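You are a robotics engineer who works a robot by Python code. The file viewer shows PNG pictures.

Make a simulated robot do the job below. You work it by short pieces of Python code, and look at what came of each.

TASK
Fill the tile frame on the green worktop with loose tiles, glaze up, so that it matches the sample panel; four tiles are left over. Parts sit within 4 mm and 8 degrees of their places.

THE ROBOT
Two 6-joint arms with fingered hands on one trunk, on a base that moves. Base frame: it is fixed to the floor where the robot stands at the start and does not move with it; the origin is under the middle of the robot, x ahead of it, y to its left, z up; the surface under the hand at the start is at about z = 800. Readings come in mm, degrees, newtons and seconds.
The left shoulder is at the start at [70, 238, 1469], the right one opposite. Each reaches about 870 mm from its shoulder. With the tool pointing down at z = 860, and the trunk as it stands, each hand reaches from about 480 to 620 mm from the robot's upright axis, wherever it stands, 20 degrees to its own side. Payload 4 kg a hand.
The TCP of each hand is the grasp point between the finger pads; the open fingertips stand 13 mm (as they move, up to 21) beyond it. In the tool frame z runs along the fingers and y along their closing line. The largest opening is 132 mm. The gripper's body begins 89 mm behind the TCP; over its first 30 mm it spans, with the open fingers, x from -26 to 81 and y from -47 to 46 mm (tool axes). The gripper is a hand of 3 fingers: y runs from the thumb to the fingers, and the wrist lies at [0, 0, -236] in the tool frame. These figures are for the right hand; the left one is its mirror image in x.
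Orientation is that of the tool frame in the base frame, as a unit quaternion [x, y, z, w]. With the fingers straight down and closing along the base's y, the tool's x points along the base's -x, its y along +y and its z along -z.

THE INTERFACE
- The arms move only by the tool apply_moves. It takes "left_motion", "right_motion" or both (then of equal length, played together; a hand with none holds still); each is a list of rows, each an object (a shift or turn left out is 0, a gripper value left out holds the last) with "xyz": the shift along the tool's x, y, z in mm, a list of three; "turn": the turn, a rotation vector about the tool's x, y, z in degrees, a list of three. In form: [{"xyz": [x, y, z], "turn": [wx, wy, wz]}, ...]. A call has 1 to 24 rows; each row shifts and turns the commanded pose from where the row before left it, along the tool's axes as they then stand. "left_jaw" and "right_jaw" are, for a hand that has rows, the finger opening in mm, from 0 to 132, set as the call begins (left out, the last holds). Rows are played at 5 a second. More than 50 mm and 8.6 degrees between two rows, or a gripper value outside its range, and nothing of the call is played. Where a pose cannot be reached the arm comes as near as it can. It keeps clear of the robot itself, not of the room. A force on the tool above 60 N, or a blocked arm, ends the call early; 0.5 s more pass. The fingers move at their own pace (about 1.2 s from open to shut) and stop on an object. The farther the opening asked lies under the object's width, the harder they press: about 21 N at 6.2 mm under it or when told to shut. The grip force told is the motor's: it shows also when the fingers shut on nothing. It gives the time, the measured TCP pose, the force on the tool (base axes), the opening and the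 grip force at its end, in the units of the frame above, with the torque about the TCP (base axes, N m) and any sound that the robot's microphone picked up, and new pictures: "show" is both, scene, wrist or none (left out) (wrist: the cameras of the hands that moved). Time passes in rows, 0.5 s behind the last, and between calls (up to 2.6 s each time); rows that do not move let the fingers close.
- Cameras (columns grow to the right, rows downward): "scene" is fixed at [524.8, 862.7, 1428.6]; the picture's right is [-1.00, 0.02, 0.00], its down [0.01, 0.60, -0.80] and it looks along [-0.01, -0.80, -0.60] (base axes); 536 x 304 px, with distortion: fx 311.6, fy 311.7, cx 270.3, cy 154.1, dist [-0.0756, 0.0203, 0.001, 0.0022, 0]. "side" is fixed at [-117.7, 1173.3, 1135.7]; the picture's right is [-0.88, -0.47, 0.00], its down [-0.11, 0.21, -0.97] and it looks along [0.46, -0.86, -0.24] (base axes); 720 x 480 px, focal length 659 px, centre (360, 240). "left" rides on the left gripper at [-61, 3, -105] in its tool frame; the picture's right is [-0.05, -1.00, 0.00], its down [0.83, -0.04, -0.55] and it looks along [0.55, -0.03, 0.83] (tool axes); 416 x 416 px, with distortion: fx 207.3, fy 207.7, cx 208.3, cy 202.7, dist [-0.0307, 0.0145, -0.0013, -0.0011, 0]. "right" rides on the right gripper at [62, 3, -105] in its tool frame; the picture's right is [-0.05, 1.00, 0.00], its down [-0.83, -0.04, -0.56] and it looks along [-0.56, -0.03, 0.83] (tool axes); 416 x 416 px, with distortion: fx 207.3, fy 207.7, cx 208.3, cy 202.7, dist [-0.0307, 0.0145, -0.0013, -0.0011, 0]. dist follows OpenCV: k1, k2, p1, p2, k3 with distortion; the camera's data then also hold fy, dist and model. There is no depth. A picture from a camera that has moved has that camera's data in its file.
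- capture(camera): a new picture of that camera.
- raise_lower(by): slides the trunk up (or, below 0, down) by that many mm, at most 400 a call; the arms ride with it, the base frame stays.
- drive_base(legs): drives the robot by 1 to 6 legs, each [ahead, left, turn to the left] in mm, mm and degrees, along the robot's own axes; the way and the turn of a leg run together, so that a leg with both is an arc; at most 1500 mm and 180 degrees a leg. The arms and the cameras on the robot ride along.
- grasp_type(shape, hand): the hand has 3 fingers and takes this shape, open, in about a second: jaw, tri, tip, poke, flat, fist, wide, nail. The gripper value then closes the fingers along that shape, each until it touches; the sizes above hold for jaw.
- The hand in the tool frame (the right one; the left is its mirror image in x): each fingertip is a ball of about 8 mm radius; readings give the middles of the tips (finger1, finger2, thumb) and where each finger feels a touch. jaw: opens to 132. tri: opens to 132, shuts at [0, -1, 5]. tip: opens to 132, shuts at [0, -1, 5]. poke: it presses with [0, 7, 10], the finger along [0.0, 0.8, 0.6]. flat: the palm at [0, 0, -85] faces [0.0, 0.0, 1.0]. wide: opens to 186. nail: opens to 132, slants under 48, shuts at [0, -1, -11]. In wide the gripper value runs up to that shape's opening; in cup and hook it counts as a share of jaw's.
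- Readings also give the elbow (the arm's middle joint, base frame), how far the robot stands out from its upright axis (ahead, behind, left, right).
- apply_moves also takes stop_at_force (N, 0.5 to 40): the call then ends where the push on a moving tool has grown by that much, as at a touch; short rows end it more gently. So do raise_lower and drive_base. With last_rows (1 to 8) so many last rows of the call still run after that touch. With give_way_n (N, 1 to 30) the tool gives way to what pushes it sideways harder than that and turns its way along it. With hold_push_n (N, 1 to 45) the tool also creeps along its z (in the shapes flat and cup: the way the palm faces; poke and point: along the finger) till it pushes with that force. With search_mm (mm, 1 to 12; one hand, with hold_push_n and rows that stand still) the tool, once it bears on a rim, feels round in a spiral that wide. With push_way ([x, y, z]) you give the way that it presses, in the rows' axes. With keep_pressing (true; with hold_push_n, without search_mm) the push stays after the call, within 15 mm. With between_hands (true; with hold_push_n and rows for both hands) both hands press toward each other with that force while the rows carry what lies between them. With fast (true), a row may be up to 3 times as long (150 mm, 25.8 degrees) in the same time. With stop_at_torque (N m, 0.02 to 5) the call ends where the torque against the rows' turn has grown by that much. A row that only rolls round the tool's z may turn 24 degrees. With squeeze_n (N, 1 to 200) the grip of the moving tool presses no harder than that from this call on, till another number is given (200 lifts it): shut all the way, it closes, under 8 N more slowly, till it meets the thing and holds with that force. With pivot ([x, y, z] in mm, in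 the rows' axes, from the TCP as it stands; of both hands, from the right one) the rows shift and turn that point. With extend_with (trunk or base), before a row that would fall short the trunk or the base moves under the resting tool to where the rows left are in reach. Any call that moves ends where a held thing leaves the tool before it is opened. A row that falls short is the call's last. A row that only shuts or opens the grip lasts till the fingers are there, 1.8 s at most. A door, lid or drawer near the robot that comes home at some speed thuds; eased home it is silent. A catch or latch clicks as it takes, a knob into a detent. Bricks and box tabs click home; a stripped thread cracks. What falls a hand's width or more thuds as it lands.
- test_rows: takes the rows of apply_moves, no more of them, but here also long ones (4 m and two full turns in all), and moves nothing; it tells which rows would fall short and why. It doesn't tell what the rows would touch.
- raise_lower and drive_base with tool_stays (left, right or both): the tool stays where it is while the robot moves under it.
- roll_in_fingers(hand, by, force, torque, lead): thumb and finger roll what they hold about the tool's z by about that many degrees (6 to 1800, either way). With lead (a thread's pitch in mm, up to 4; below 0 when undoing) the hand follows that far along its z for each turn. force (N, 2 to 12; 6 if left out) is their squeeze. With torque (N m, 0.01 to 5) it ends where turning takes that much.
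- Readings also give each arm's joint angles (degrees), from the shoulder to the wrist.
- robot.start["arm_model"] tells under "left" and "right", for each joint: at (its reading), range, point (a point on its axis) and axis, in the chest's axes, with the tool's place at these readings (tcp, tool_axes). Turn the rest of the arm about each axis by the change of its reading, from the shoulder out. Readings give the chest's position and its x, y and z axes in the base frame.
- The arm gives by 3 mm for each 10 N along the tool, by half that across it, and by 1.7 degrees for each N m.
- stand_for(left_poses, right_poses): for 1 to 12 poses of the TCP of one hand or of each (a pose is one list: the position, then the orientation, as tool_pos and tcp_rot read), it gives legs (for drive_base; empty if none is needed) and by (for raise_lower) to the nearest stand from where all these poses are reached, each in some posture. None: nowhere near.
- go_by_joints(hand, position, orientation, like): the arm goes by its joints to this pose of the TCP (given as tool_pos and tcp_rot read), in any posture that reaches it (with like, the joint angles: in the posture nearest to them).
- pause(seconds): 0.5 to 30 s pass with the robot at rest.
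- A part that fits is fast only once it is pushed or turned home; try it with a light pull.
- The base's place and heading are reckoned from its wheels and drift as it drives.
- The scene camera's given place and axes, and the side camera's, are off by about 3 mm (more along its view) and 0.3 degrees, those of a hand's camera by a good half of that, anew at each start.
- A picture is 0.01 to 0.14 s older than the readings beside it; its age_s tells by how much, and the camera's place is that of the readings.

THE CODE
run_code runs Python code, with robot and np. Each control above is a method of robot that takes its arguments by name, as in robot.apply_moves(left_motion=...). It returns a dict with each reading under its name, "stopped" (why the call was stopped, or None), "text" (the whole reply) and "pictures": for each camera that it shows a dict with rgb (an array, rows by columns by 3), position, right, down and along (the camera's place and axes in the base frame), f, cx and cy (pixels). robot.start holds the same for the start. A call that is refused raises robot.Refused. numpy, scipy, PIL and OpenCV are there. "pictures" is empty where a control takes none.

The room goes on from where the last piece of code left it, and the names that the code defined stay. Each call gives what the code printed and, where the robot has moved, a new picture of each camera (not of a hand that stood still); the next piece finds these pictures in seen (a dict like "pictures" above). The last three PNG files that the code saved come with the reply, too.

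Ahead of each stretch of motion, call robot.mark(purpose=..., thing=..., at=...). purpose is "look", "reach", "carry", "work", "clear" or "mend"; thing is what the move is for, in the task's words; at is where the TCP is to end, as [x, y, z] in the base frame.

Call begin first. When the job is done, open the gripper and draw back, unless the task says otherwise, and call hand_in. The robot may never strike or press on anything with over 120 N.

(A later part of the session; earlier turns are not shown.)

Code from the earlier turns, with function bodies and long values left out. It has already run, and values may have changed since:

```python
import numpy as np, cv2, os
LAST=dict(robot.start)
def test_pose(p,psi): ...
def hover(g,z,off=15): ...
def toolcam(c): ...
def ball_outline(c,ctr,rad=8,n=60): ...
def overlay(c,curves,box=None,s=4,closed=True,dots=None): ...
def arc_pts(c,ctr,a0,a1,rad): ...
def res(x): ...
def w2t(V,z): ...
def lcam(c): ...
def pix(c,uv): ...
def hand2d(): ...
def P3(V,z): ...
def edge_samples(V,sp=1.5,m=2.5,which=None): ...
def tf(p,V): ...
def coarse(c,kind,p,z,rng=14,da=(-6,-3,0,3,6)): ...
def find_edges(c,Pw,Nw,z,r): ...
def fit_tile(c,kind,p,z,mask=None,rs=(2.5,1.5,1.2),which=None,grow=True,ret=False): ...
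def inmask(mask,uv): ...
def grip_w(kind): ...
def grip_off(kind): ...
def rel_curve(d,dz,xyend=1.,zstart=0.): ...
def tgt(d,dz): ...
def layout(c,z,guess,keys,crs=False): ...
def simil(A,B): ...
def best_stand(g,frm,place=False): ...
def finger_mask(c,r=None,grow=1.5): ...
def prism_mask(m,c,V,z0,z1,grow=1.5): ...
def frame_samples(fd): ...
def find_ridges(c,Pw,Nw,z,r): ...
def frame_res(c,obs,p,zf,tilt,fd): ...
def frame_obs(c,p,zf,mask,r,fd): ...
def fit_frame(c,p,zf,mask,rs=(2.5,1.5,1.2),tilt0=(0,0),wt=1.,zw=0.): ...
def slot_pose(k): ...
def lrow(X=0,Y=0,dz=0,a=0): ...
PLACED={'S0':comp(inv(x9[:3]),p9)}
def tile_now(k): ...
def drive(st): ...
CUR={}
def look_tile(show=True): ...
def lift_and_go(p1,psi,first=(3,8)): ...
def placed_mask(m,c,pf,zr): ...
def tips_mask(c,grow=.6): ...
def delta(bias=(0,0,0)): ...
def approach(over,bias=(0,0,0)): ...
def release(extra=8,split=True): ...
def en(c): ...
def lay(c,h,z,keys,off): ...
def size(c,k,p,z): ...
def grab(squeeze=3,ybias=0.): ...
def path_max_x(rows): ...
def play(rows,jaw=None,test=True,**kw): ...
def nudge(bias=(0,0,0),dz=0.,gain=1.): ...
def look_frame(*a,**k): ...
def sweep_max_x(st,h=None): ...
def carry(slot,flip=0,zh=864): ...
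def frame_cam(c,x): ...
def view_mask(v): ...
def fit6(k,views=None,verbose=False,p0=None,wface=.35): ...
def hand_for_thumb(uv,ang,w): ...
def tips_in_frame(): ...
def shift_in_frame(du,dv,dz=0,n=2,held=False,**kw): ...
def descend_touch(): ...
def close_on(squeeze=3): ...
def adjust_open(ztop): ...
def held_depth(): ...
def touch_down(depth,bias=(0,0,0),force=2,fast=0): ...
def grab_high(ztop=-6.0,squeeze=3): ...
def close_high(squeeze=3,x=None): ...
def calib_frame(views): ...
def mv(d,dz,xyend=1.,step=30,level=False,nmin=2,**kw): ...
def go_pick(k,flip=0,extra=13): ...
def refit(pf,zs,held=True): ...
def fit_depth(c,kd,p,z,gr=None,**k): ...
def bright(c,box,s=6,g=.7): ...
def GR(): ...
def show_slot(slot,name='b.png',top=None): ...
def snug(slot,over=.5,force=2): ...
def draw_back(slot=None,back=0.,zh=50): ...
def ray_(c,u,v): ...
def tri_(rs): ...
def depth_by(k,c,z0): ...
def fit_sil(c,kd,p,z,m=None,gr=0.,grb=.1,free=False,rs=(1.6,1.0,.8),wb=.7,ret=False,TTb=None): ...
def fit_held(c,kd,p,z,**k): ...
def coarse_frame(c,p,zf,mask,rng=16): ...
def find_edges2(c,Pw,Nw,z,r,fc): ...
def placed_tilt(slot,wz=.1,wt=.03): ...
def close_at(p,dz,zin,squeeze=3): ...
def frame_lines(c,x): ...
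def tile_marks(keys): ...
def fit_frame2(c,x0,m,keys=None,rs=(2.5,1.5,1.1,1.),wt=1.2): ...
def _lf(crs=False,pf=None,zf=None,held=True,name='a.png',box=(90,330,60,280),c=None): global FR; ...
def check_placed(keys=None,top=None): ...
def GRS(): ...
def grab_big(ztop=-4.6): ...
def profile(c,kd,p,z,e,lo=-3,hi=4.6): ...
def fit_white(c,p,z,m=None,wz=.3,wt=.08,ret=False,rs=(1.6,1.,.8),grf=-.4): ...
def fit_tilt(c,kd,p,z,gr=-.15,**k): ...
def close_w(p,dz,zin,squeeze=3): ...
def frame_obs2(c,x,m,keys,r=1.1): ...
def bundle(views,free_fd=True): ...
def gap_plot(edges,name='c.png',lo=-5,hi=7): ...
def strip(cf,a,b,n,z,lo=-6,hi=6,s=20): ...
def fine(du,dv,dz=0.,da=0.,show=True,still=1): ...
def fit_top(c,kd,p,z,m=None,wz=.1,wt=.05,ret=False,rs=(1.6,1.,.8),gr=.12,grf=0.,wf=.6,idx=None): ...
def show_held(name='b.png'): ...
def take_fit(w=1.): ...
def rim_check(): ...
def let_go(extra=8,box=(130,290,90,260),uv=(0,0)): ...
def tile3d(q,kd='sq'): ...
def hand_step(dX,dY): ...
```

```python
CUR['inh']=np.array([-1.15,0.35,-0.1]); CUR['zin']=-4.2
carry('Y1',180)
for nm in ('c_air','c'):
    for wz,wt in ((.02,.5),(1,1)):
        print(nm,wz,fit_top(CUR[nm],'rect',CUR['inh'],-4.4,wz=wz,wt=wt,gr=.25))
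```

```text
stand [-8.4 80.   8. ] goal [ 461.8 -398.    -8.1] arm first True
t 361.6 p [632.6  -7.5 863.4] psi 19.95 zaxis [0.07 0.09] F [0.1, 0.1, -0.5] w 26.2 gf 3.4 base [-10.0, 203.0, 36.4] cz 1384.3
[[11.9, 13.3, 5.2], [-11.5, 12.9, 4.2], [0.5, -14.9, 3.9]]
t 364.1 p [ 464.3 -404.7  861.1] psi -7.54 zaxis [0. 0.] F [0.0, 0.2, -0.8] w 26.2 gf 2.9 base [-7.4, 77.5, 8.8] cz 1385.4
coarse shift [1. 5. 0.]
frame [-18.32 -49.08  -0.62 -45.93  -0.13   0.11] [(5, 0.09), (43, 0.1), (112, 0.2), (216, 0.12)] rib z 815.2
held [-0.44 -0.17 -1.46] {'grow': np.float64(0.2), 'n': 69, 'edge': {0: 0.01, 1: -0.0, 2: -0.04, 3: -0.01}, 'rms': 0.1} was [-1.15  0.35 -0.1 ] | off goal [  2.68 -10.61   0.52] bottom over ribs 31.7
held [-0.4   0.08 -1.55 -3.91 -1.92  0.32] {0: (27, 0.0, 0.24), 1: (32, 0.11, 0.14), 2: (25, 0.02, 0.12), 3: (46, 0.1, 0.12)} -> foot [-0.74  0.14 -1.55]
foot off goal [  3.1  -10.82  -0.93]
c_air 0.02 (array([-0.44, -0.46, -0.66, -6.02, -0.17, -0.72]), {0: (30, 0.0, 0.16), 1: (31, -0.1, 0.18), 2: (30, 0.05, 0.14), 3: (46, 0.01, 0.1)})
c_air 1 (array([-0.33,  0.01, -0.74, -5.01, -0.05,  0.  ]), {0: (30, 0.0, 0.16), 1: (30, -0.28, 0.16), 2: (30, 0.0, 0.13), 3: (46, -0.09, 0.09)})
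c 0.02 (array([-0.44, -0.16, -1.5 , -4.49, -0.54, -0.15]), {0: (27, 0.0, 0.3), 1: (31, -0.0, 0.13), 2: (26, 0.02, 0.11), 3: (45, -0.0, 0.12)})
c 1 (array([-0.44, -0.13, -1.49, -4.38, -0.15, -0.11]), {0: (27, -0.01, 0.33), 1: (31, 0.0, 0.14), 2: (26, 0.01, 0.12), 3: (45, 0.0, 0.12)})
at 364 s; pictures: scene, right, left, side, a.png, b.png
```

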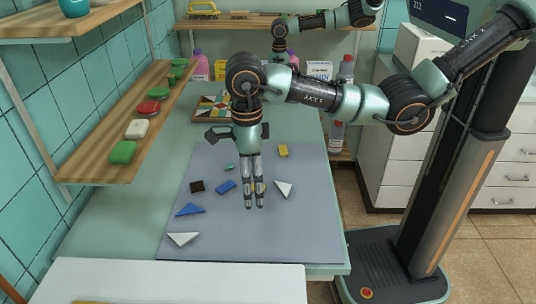

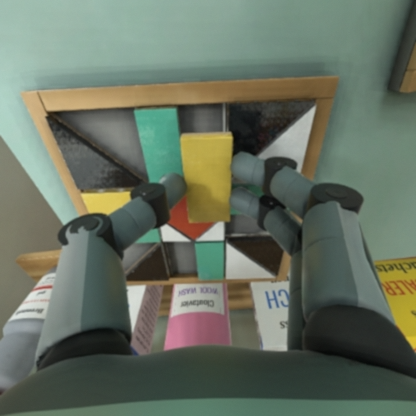

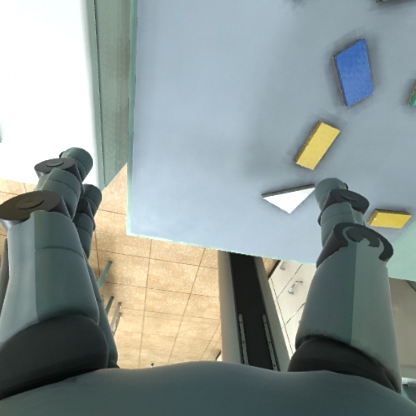

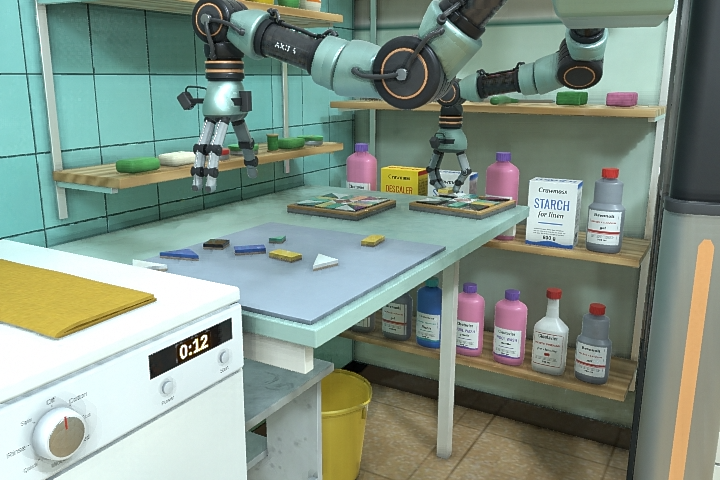

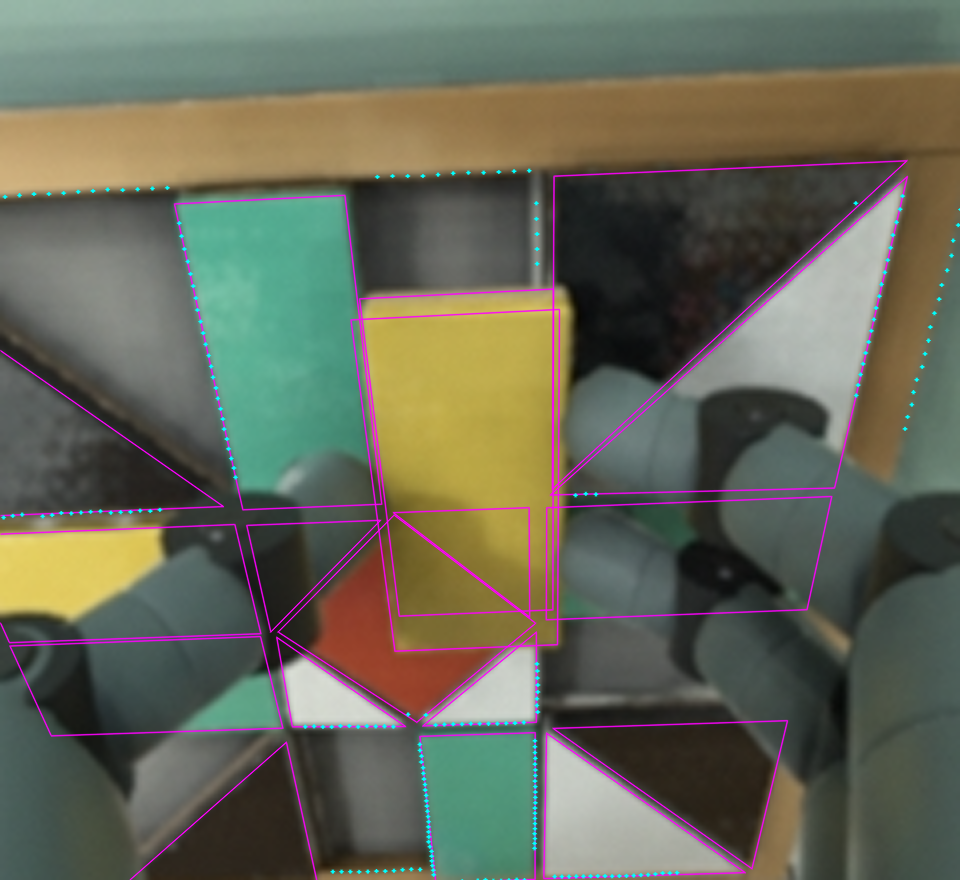

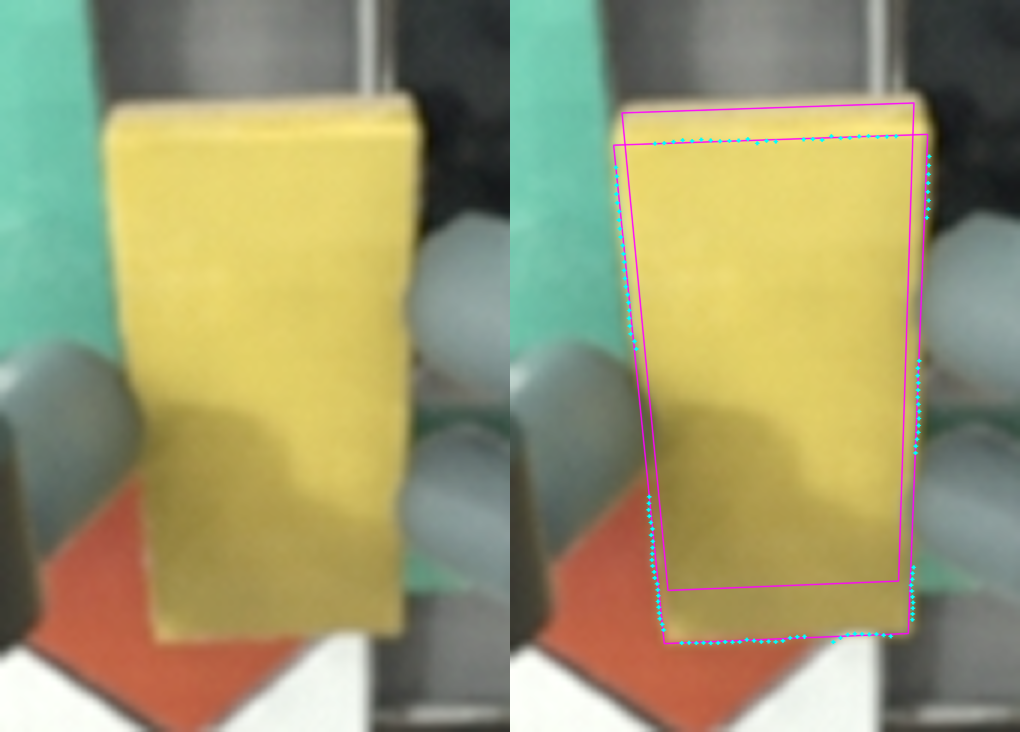

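```python
CUR['inh']=np.array([-0.42,0.2,-0.8]); CUR['zin']=-4.6
approach(8.9)
```

```text
t 365.2 p [ 463.3 -392.8  840.1] psi -7.54 zaxis [0. 0.] F [-0.3, 1.0, -0.6] w 26.2 gf 3.5 base [-7.4, 77.5, 8.8] cz 1385.4
frame [-15.28 -60.43  -0.64 -23.87  -0.15   0.05] [(38, 0.1), (72, 0.1), (233, 0.19)] rib z 816.2
held [-0.32  0.36 -1.2 ] {'grow': np.float64(0.28), 'n': 62, 'edge': {0: 0.19, 1: -0.08, 2: 0.2, 3: -0.08}, 'rms': 0.1} was [-0.42  0.2  -0.8 ] | off goal [ 0.24  0.57 -0.16] bottom over ribs 9.3
held [-0.3   0.69 -1.1  -4.26 -2.18 -1.39] {0: (29, 0.0, 0.22), 1: (31, 0.01, 0.11), 2: (29, 0.0, 0.18), 3: (45, 0.0, 0.16)} -> foot [-0.68  0.45 -1.1 ]
foot off goal [-0.03  0.81 -0.46]
at 365 s; pictures: scene, right, side, a.png, b.png
```

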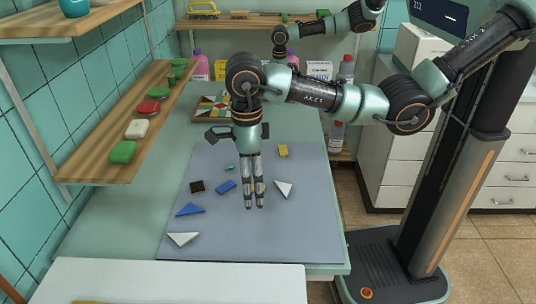

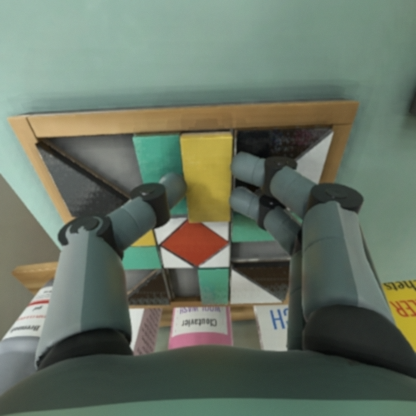

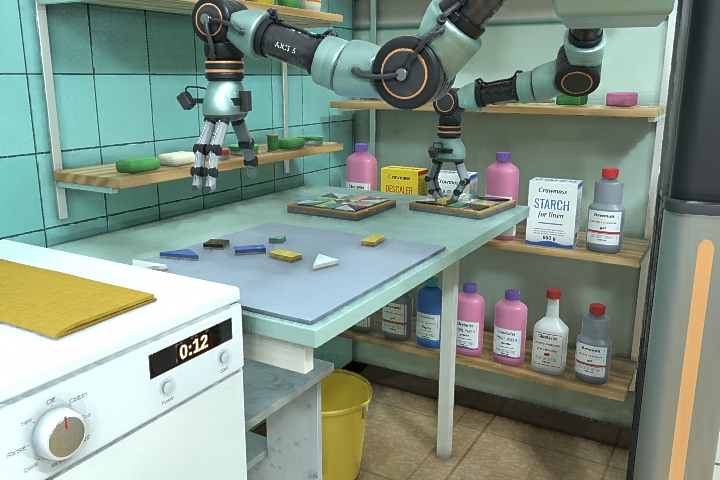

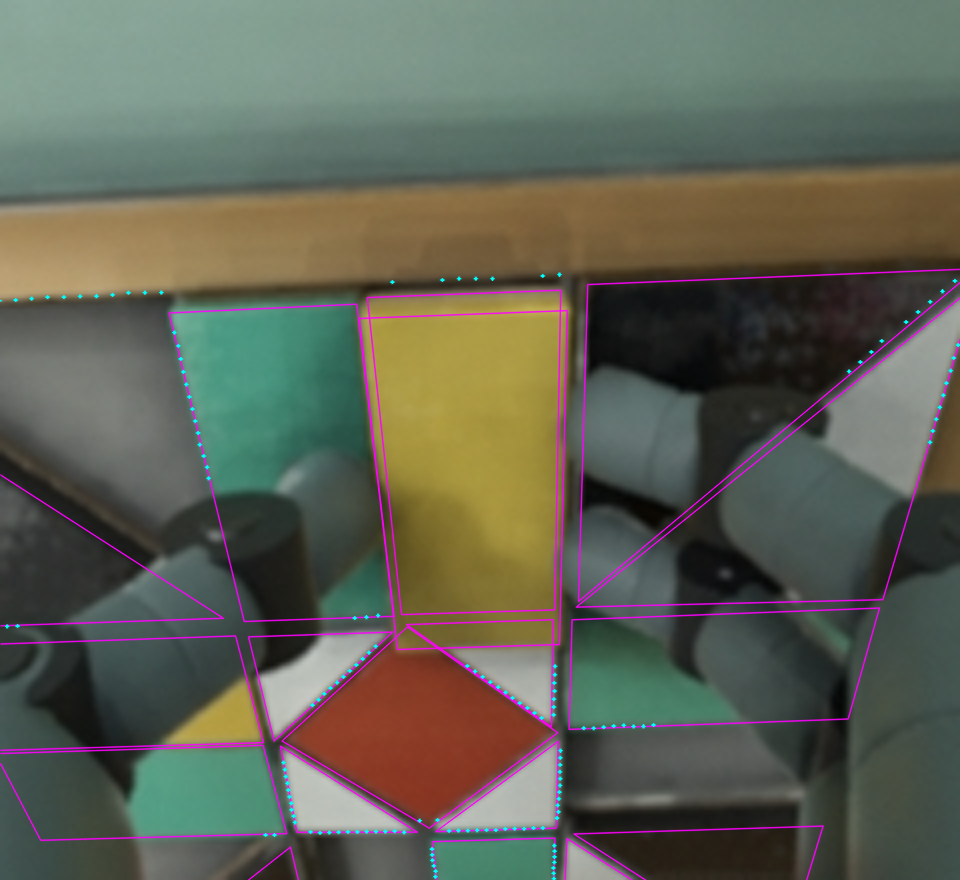

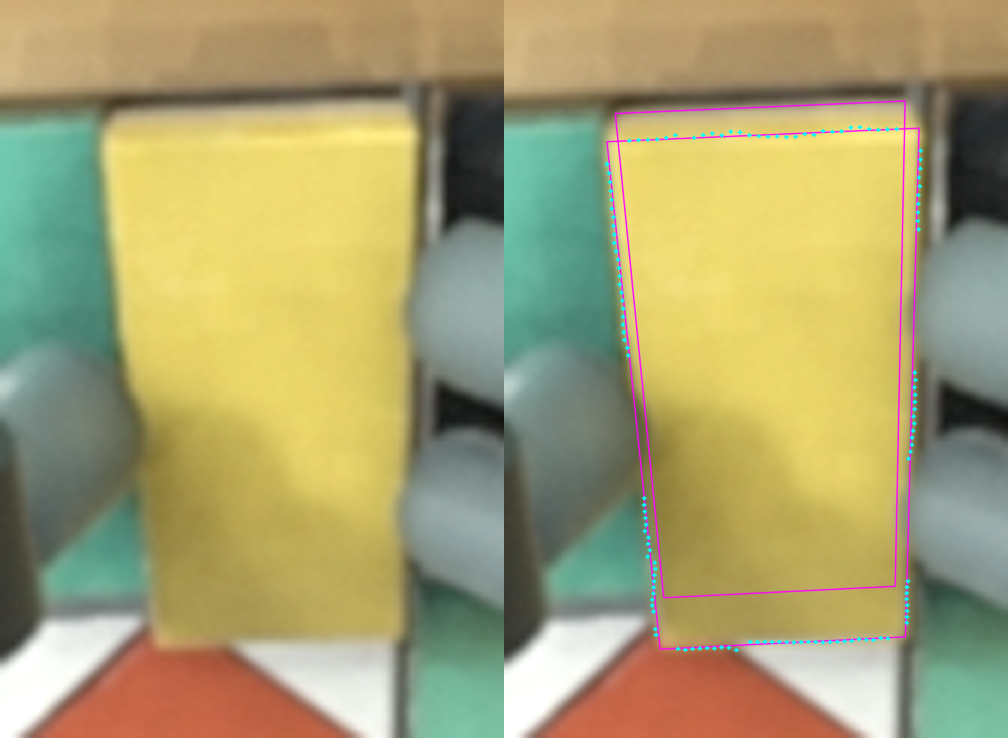

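```python
fine(-0.1,-0.6,-0.9,0.2)
```

```text
t 366.0 p [ 463.4 -393.4  837.8] psi -6.97 zaxis [0.01 0.16] F [-0.4, 0.1, -0.1] w 26.2 gf 3.3 base [-7.4, 77.5, 8.8] cz 1385.3
frame [-15.25 -59.83  -1.12 -22.58  -0.18  -0.07] [(43, 0.09), (65, 0.1), (243, 0.2)] rib z 815.2
held [-0.36  0.4  -0.93] {'grow': np.float64(0.27), 'n': 67, 'edge': {0: 0.42, 1: -0.11, 2: 0.17, 3: -0.1}, 'rms': 0.12} was [-0.42  0.2  -0.8 ] | off goal [-0.3   0.09  0.32] bottom over ribs 8.0
asked [-0.1 -0.6 -0.9  0.2] got [-0.54 -0.48 -1.29  0.48] joints [ 0.  -0.1  0.  -0.3  0.   0.1 -0.7]
held [-0.36  0.65 -0.99 -4.27 -1.67 -1.38] {0: (29, 0.04, 0.23), 1: (31, 0.08, 0.13), 2: (29, 0.07, 0.14), 3: (46, 0.02, 0.2)} -> foot [-0.65  0.41 -0.99]
foot off goal [-0.54  0.29  0.13]
at 366 s; pictures: scene, side, a.png, b.png
```

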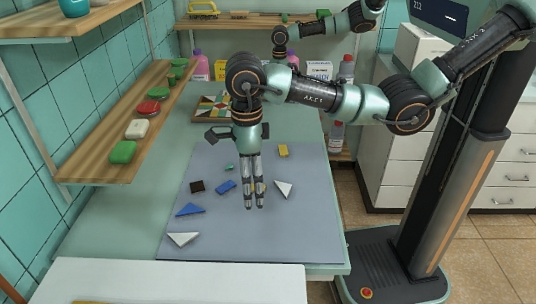

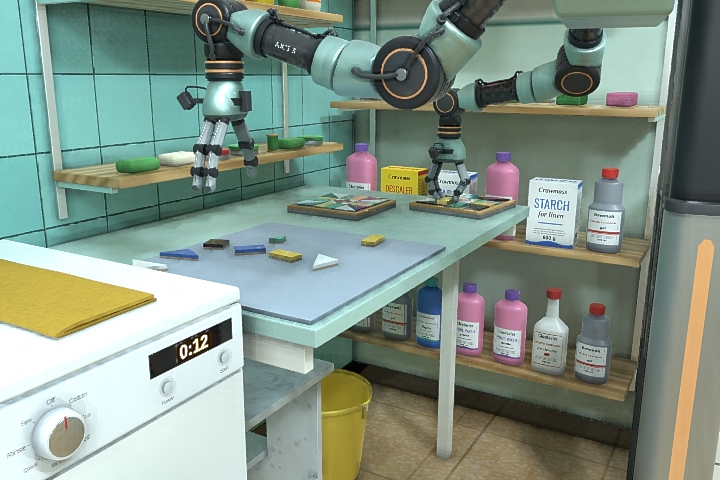

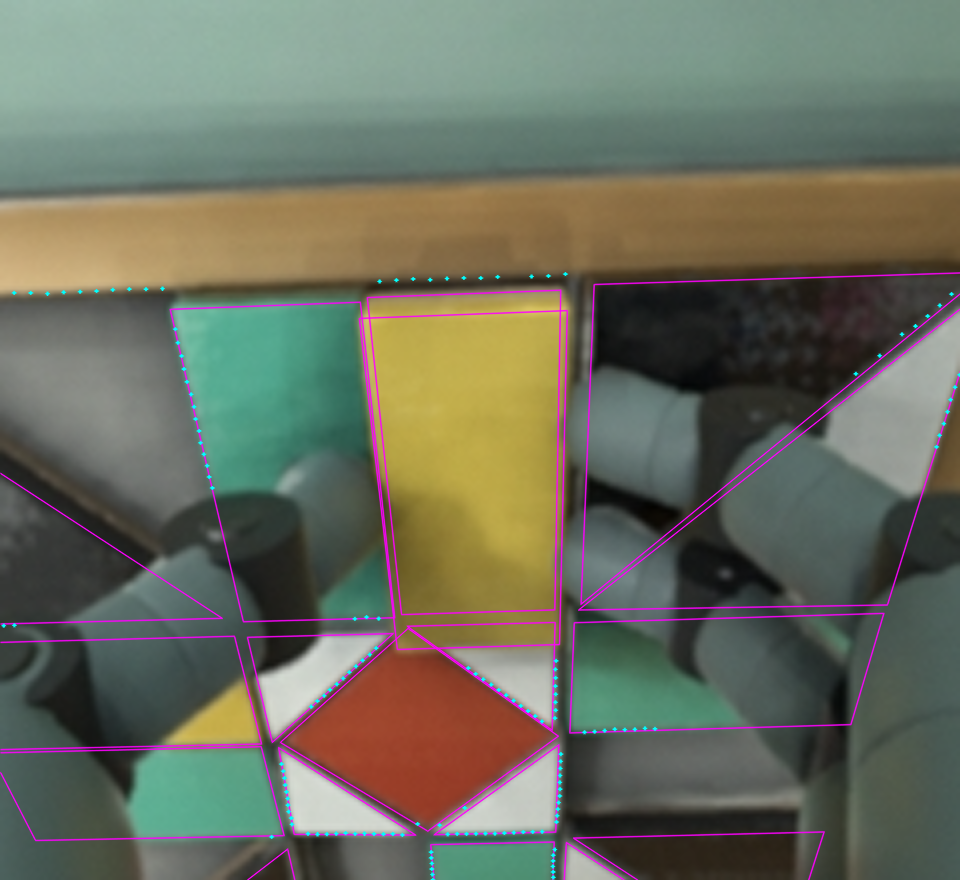

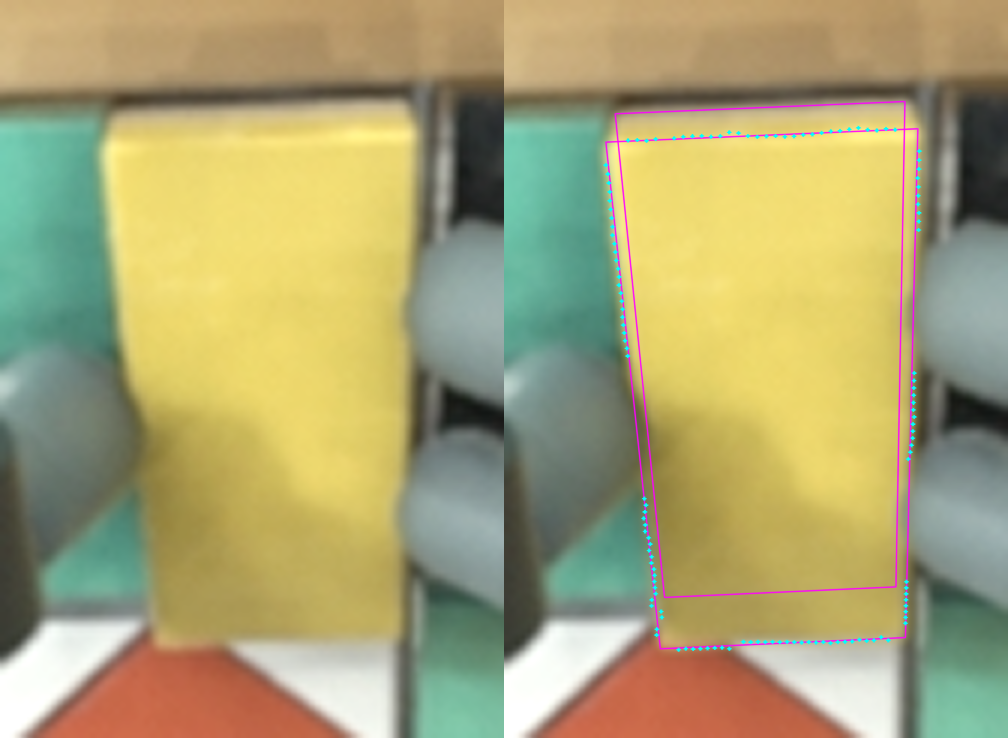

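```python
let_go(8)
```

```text
t 367.0 p [ 463.6 -393.3  838. ] psi -6.97 zaxis [0.01 0.16] F [0.2, 0.9, -0.3] w 32.9 gf 0.1 base [-7.4, 77.5, 8.8] cz 1385.4
None []
frame [-15.41 -60.08  -1.14 -22.73  -0.19  -0.01] [(32, 0.11), (66, 0.11), (257, 0.2)] rib z 815.3
hand moved [0.13 0.26 0.02] before [13.65 60.31  0.32]
Y1 [14.32 60.04 -1.11] off [ 0.37 -0.19 -1.11] {'grow': np.float64(0.04), 'n': 102, 'edge': {0: 0.29, 1: -0.01, 2: 0.1, 3: -0.01}, 'rms': 0.1}
at 367 s; pictures: scene, right, side, a.png, b.png
```

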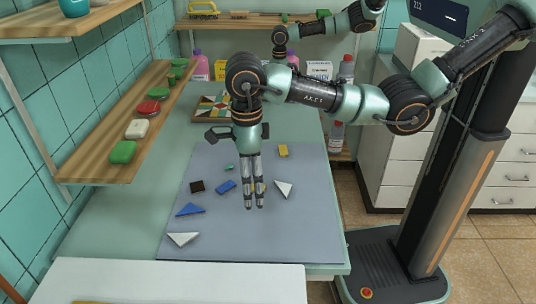

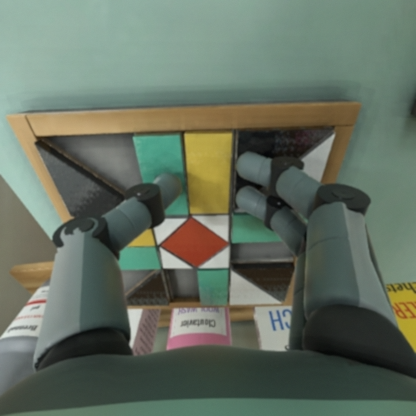

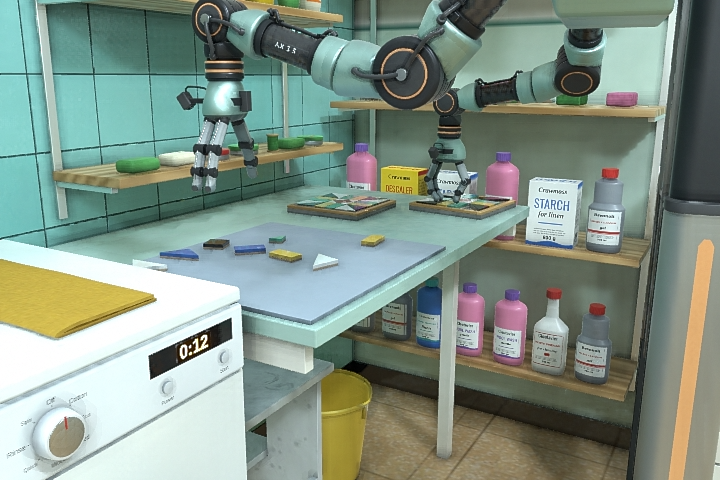

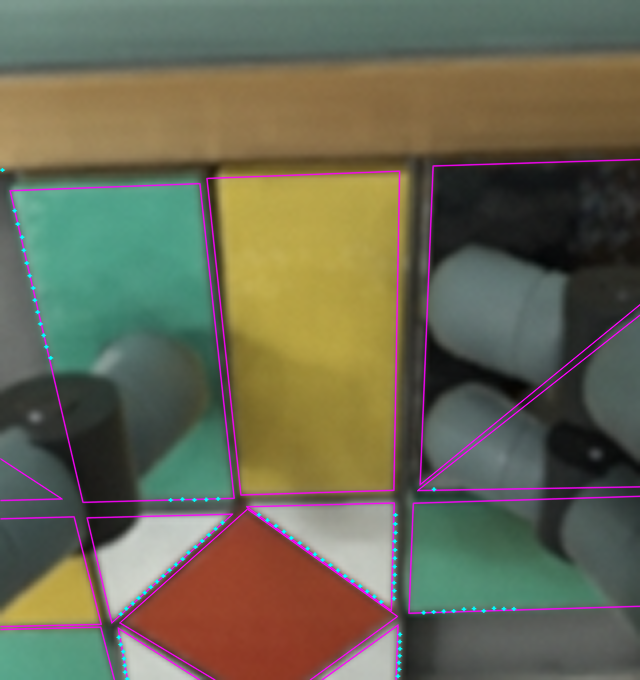

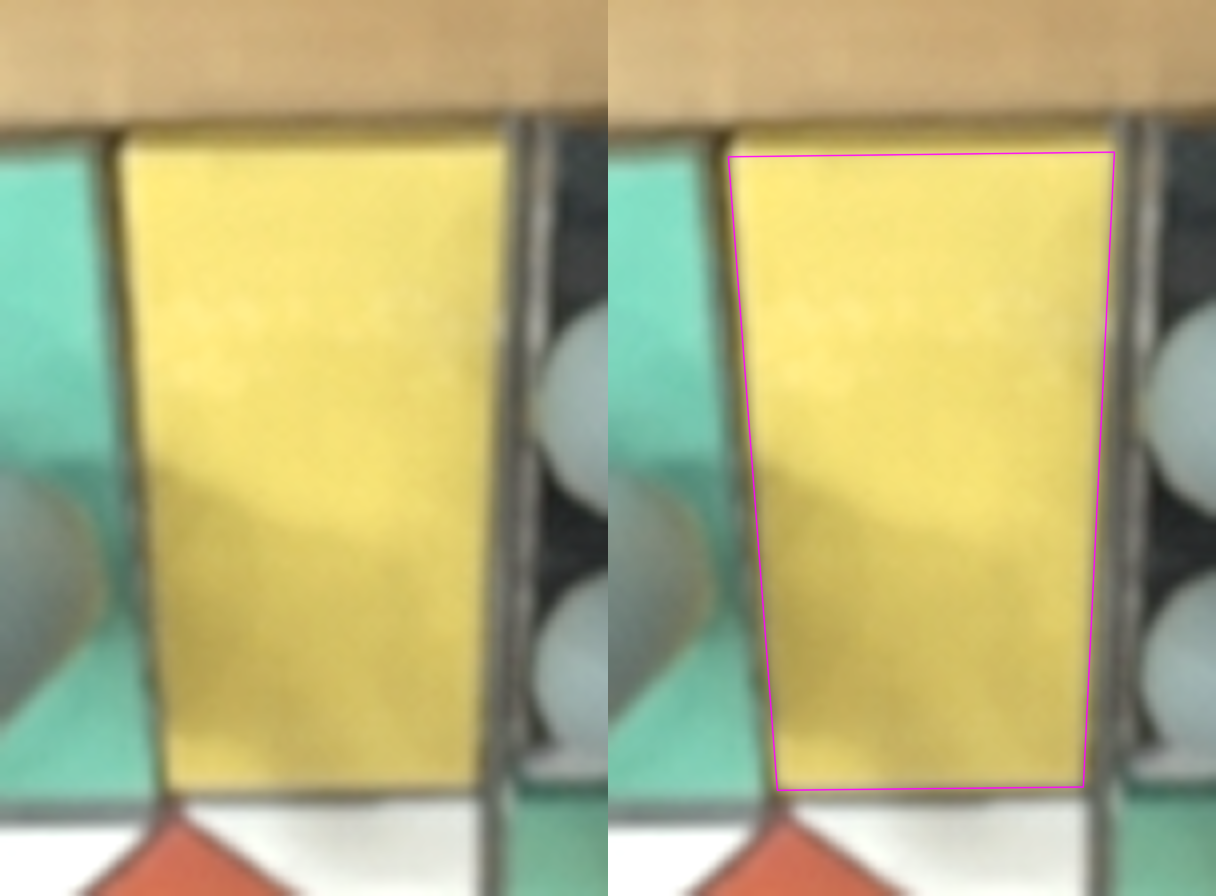

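```python
draw_back()
```

```text
t 368.6 p [ 460.6 -405.1  867.2] psi -6.97 zaxis [0.01 0.16] F [0.5, 0.1, 0.2] w 33.1 gf 0.0 base [-7.4, 77.5, 8.8] cz 1385.4
frame [-14.64 -47.89  -1.19 -50.41  -0.12   0.11] [(31, 0.1), (111, 0.19), (265, 0.18)] rib z 816.8
Y1 [14.28 60.29 -0.89] off [ 0.32  0.06 -0.89] {'grow': np.float64(0.18), 'n': 102, 'edge': {0: 0.11, 1: -0.08, 2: 0.1, 3: -0.0}, 'rms': 0.09}
Y1 pose [14.31 60.43 -1.03] dz 0.3 tilt [-0.7 -0.5] grow 0.01 corners [(0, 32, 0.7), (28, 32, 0.3), (29, 89, -0.1), (1, 89, 0.2)] views 2
at 369 s; pictures: scene, right, side, a.png, b.png
```

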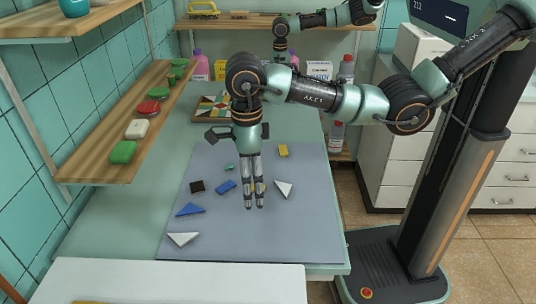

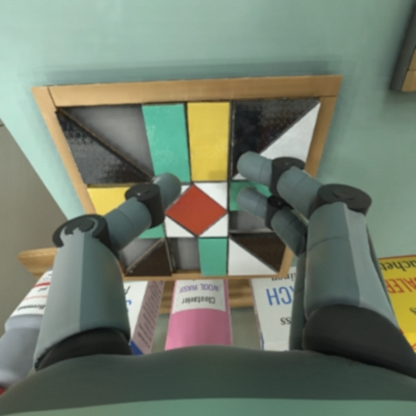

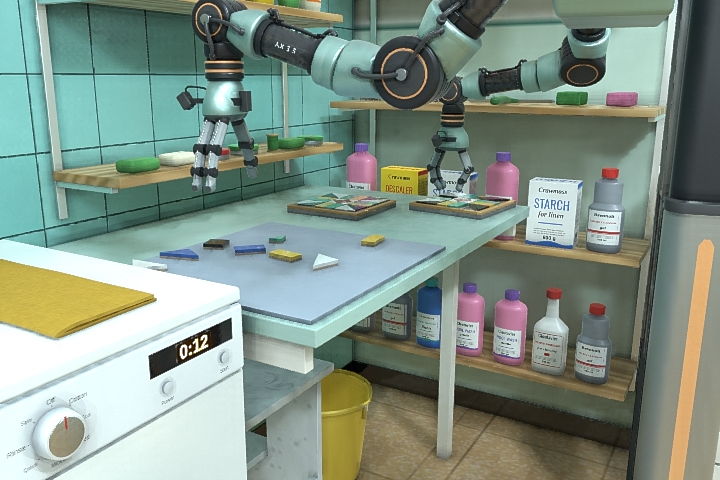

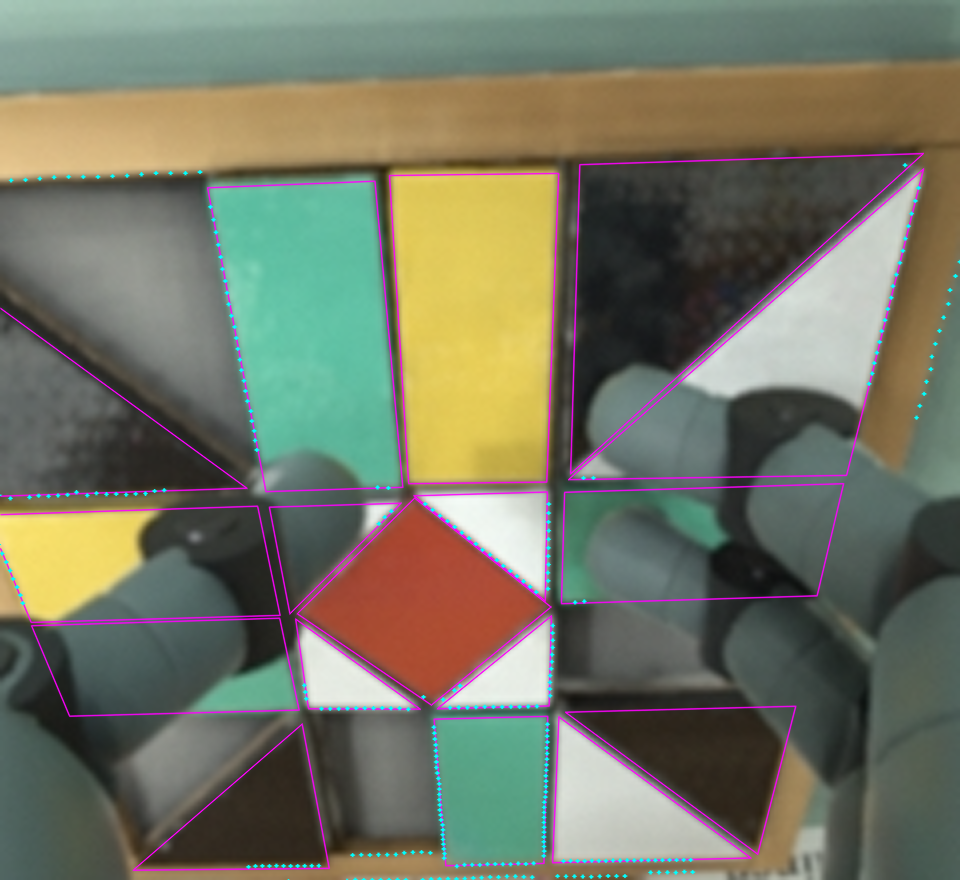

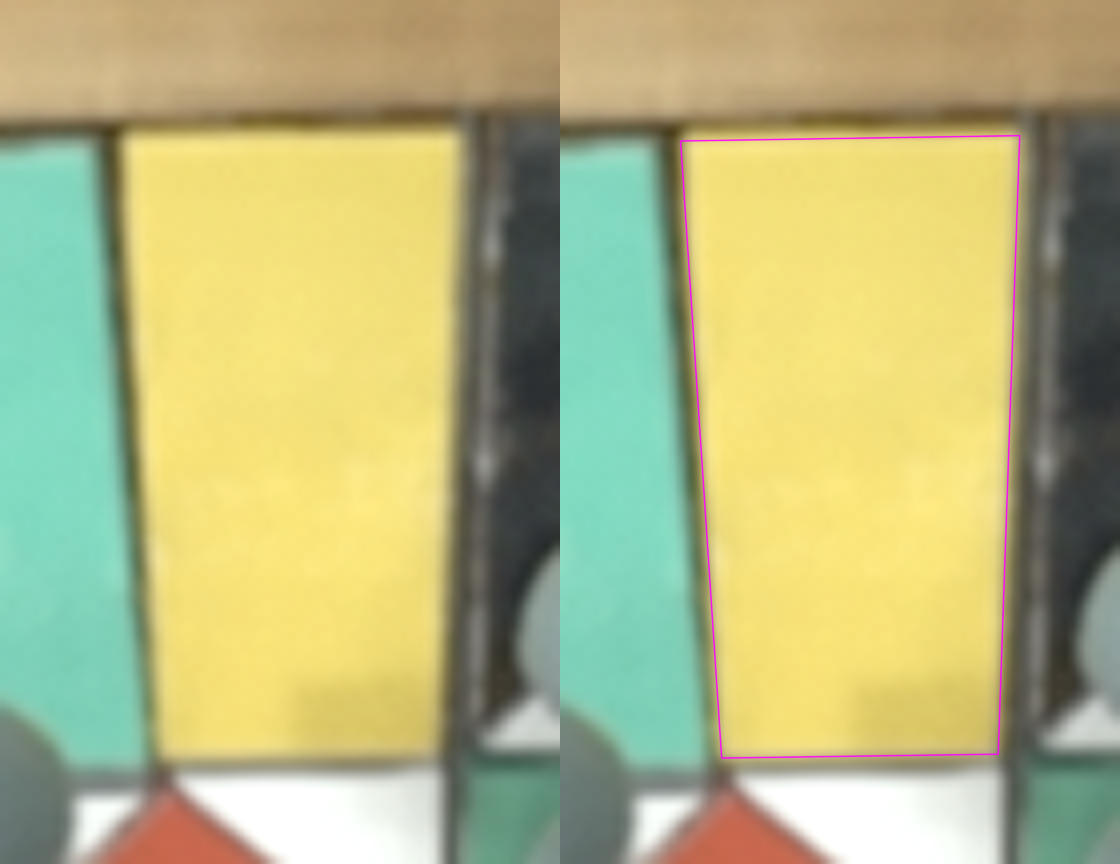

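```python
go_pick('y1',180)
```

```text
stand [ -7.1 120.   14. ] grip [458.1  11.9   2.8]
t 372.6 p [460.3  -3.1 863.9] psi 2.76 zaxis [-0.17  0.16] F [0.3, -0.5, 0.3] w 40.2 gf 0.1 base [-9.1, 118.8, 13.9] cz 1385.7
hover miss [ 1.6 -3.1  0.9]
tile [-0.35 22.93  2.38] expected [-1.5 15.1  0.1] {'grow': np.float64(0.3), 'n': 102, 'edge': {0: 0.2, 1: -0.1, 2: 0.4, 3: -0.1}, 'rms': 0.1}
at 373 s; pictures: scene, right, left, side, a.png
```

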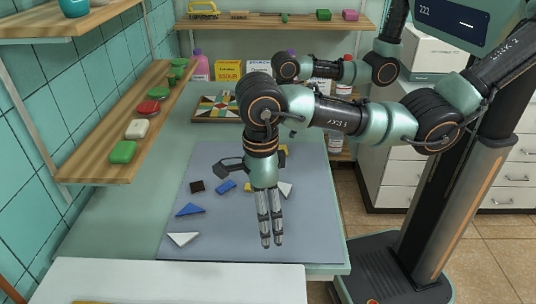

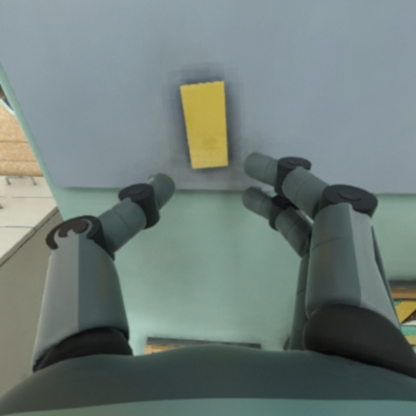

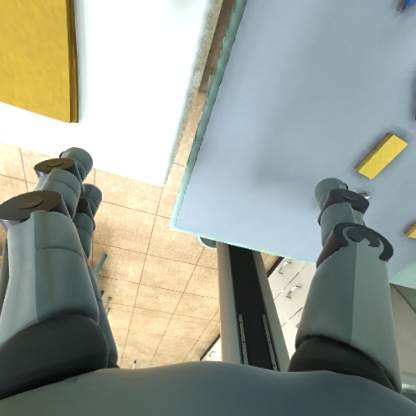

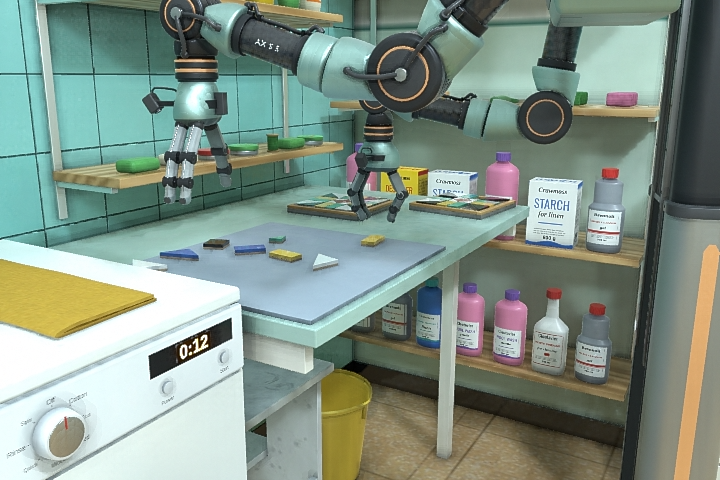

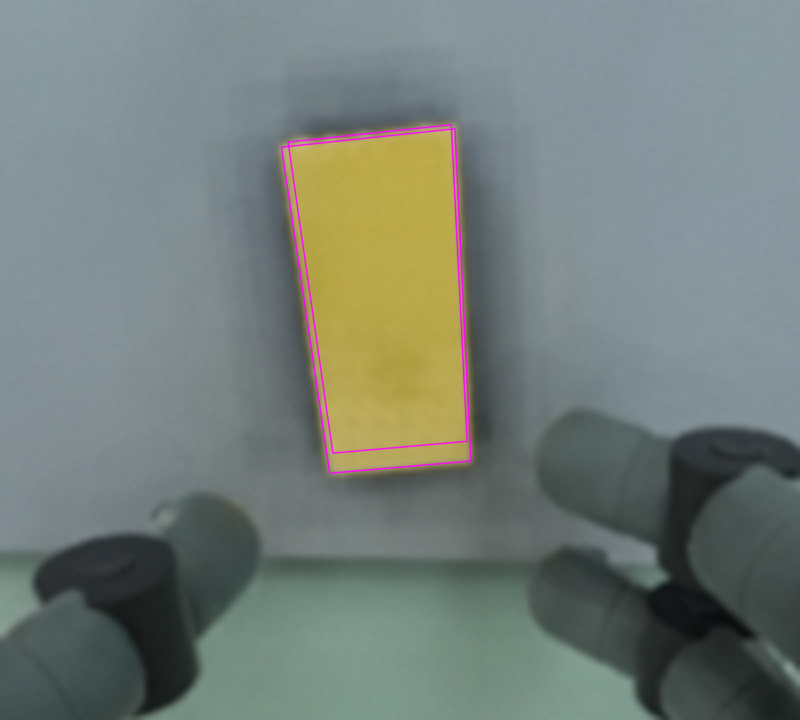

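```python
grab_high(-3.5); print(LAST.get('right_touch'),LAST['right_fingertips'])
xo,info=fit_top(CUR['c_open'],'rect',CUR['x_open'],CUR['x_open'][3],m=finger_mask(CUR['c_open'],grow=.5),wz=.02,wt=.5,gr=.25); print(xo,info)
```

```text
hover depth -42.7 -44.6
t 374.2 p [457.3  21.1 823.9] psi 4.94 zaxis [-0.32 -0.01] F [0.0, -0.3, 0.0] w 40.2 gf 0.0 base [-9.1, 118.8, 13.9] cz 1385.7
open [ 0.7   0.46 -0.05 -2.81] {0: (24, 0.1), 1: (53, -0.1), 2: (24, 0.05), 3: (53, -0.0)}
None [[12.2, 27.7, 5.2], [-12.1, 28.5, 5.1], [-0.1, -29.7, 4.2]]
[ 0.68  0.02 -0.   -4.09 -0.14 -1.14] {0: (30, 0.04, 0.11), 1: (66, -0.0, 0.11), 2: (30, 0.01, 0.15), 3: (66, 0.0, 0.09)}
at 374 s; pictures: scene, right, side, c.png
```

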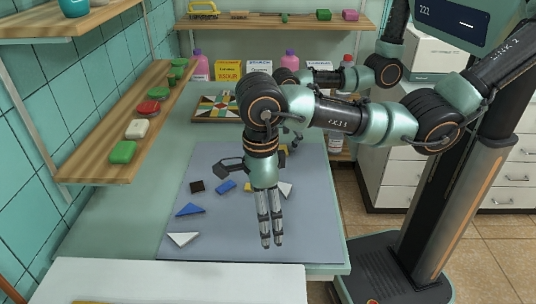

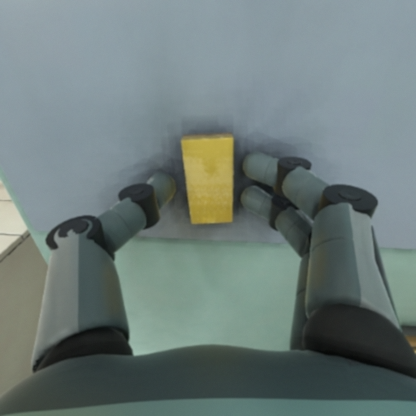

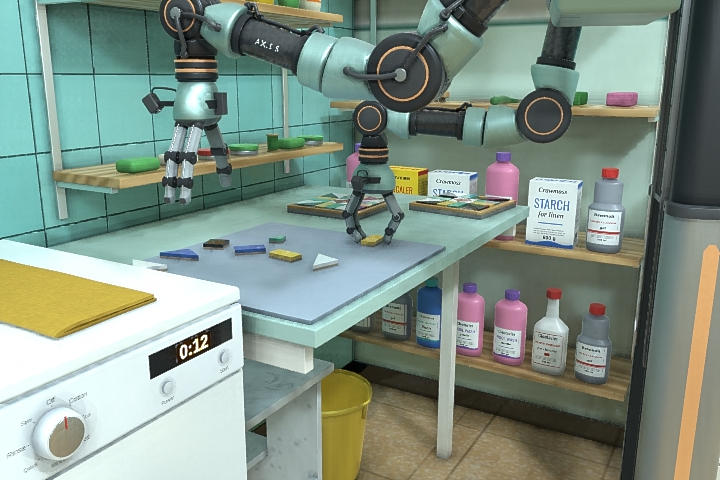

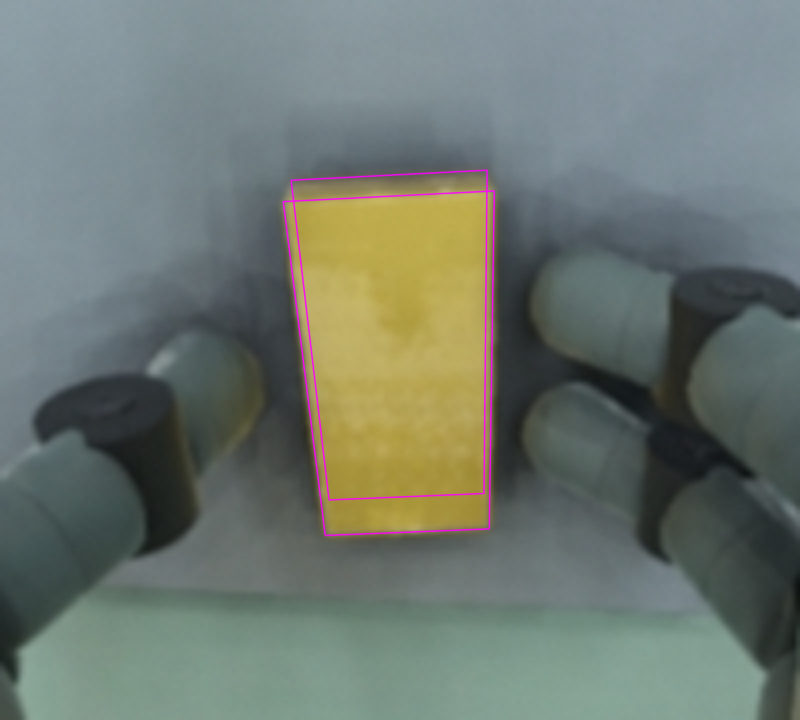

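```python
CUR['ztop']=-4.2; close_high(x=np.array([0.1,0.0,0.,-4.2]))
xs,info=fit_top(CUR['c_shut'],'rect',CUR['inh'],CUR['zin'],wz=.02,wt=.5,gr=.25); print(xs,info)
```

```text
t 375.8 p [457.2  21.2 824.1] psi 5.11 zaxis [-0.32 -0.01] F [-0.3, 0.7, 0.1] w 24.6 gf 2.8 base [-9.1, 118.8, 13.9] cz 1385.7
[[12.1, 20.7, 4.7], [-11.4, 20.1, 6.3], [0.0, -21.4, 3.5]] [[12.3, 14.1, 5.4], [-10.7, 14.3, 6.7], [-0.3, -13.8, 4.2]] [0.43, -0.12, 0.05]
shut [ 0.52  0.48 -0.29 -2.69] {0: (24, 0.01), 1: (23, -0.08), 2: (24, 0.01), 3: (39, -0.1)}
[ 0.5   0.05 -0.31 -3.9  -0.54 -1.03] {0: (30, -0.0, 0.16), 1: (27, -0.02, 0.07), 2: (30, 0.01, 0.15), 3: (48, -0.0, 0.13)}
at 376 s; pictures: scene, right, side, b.png
```

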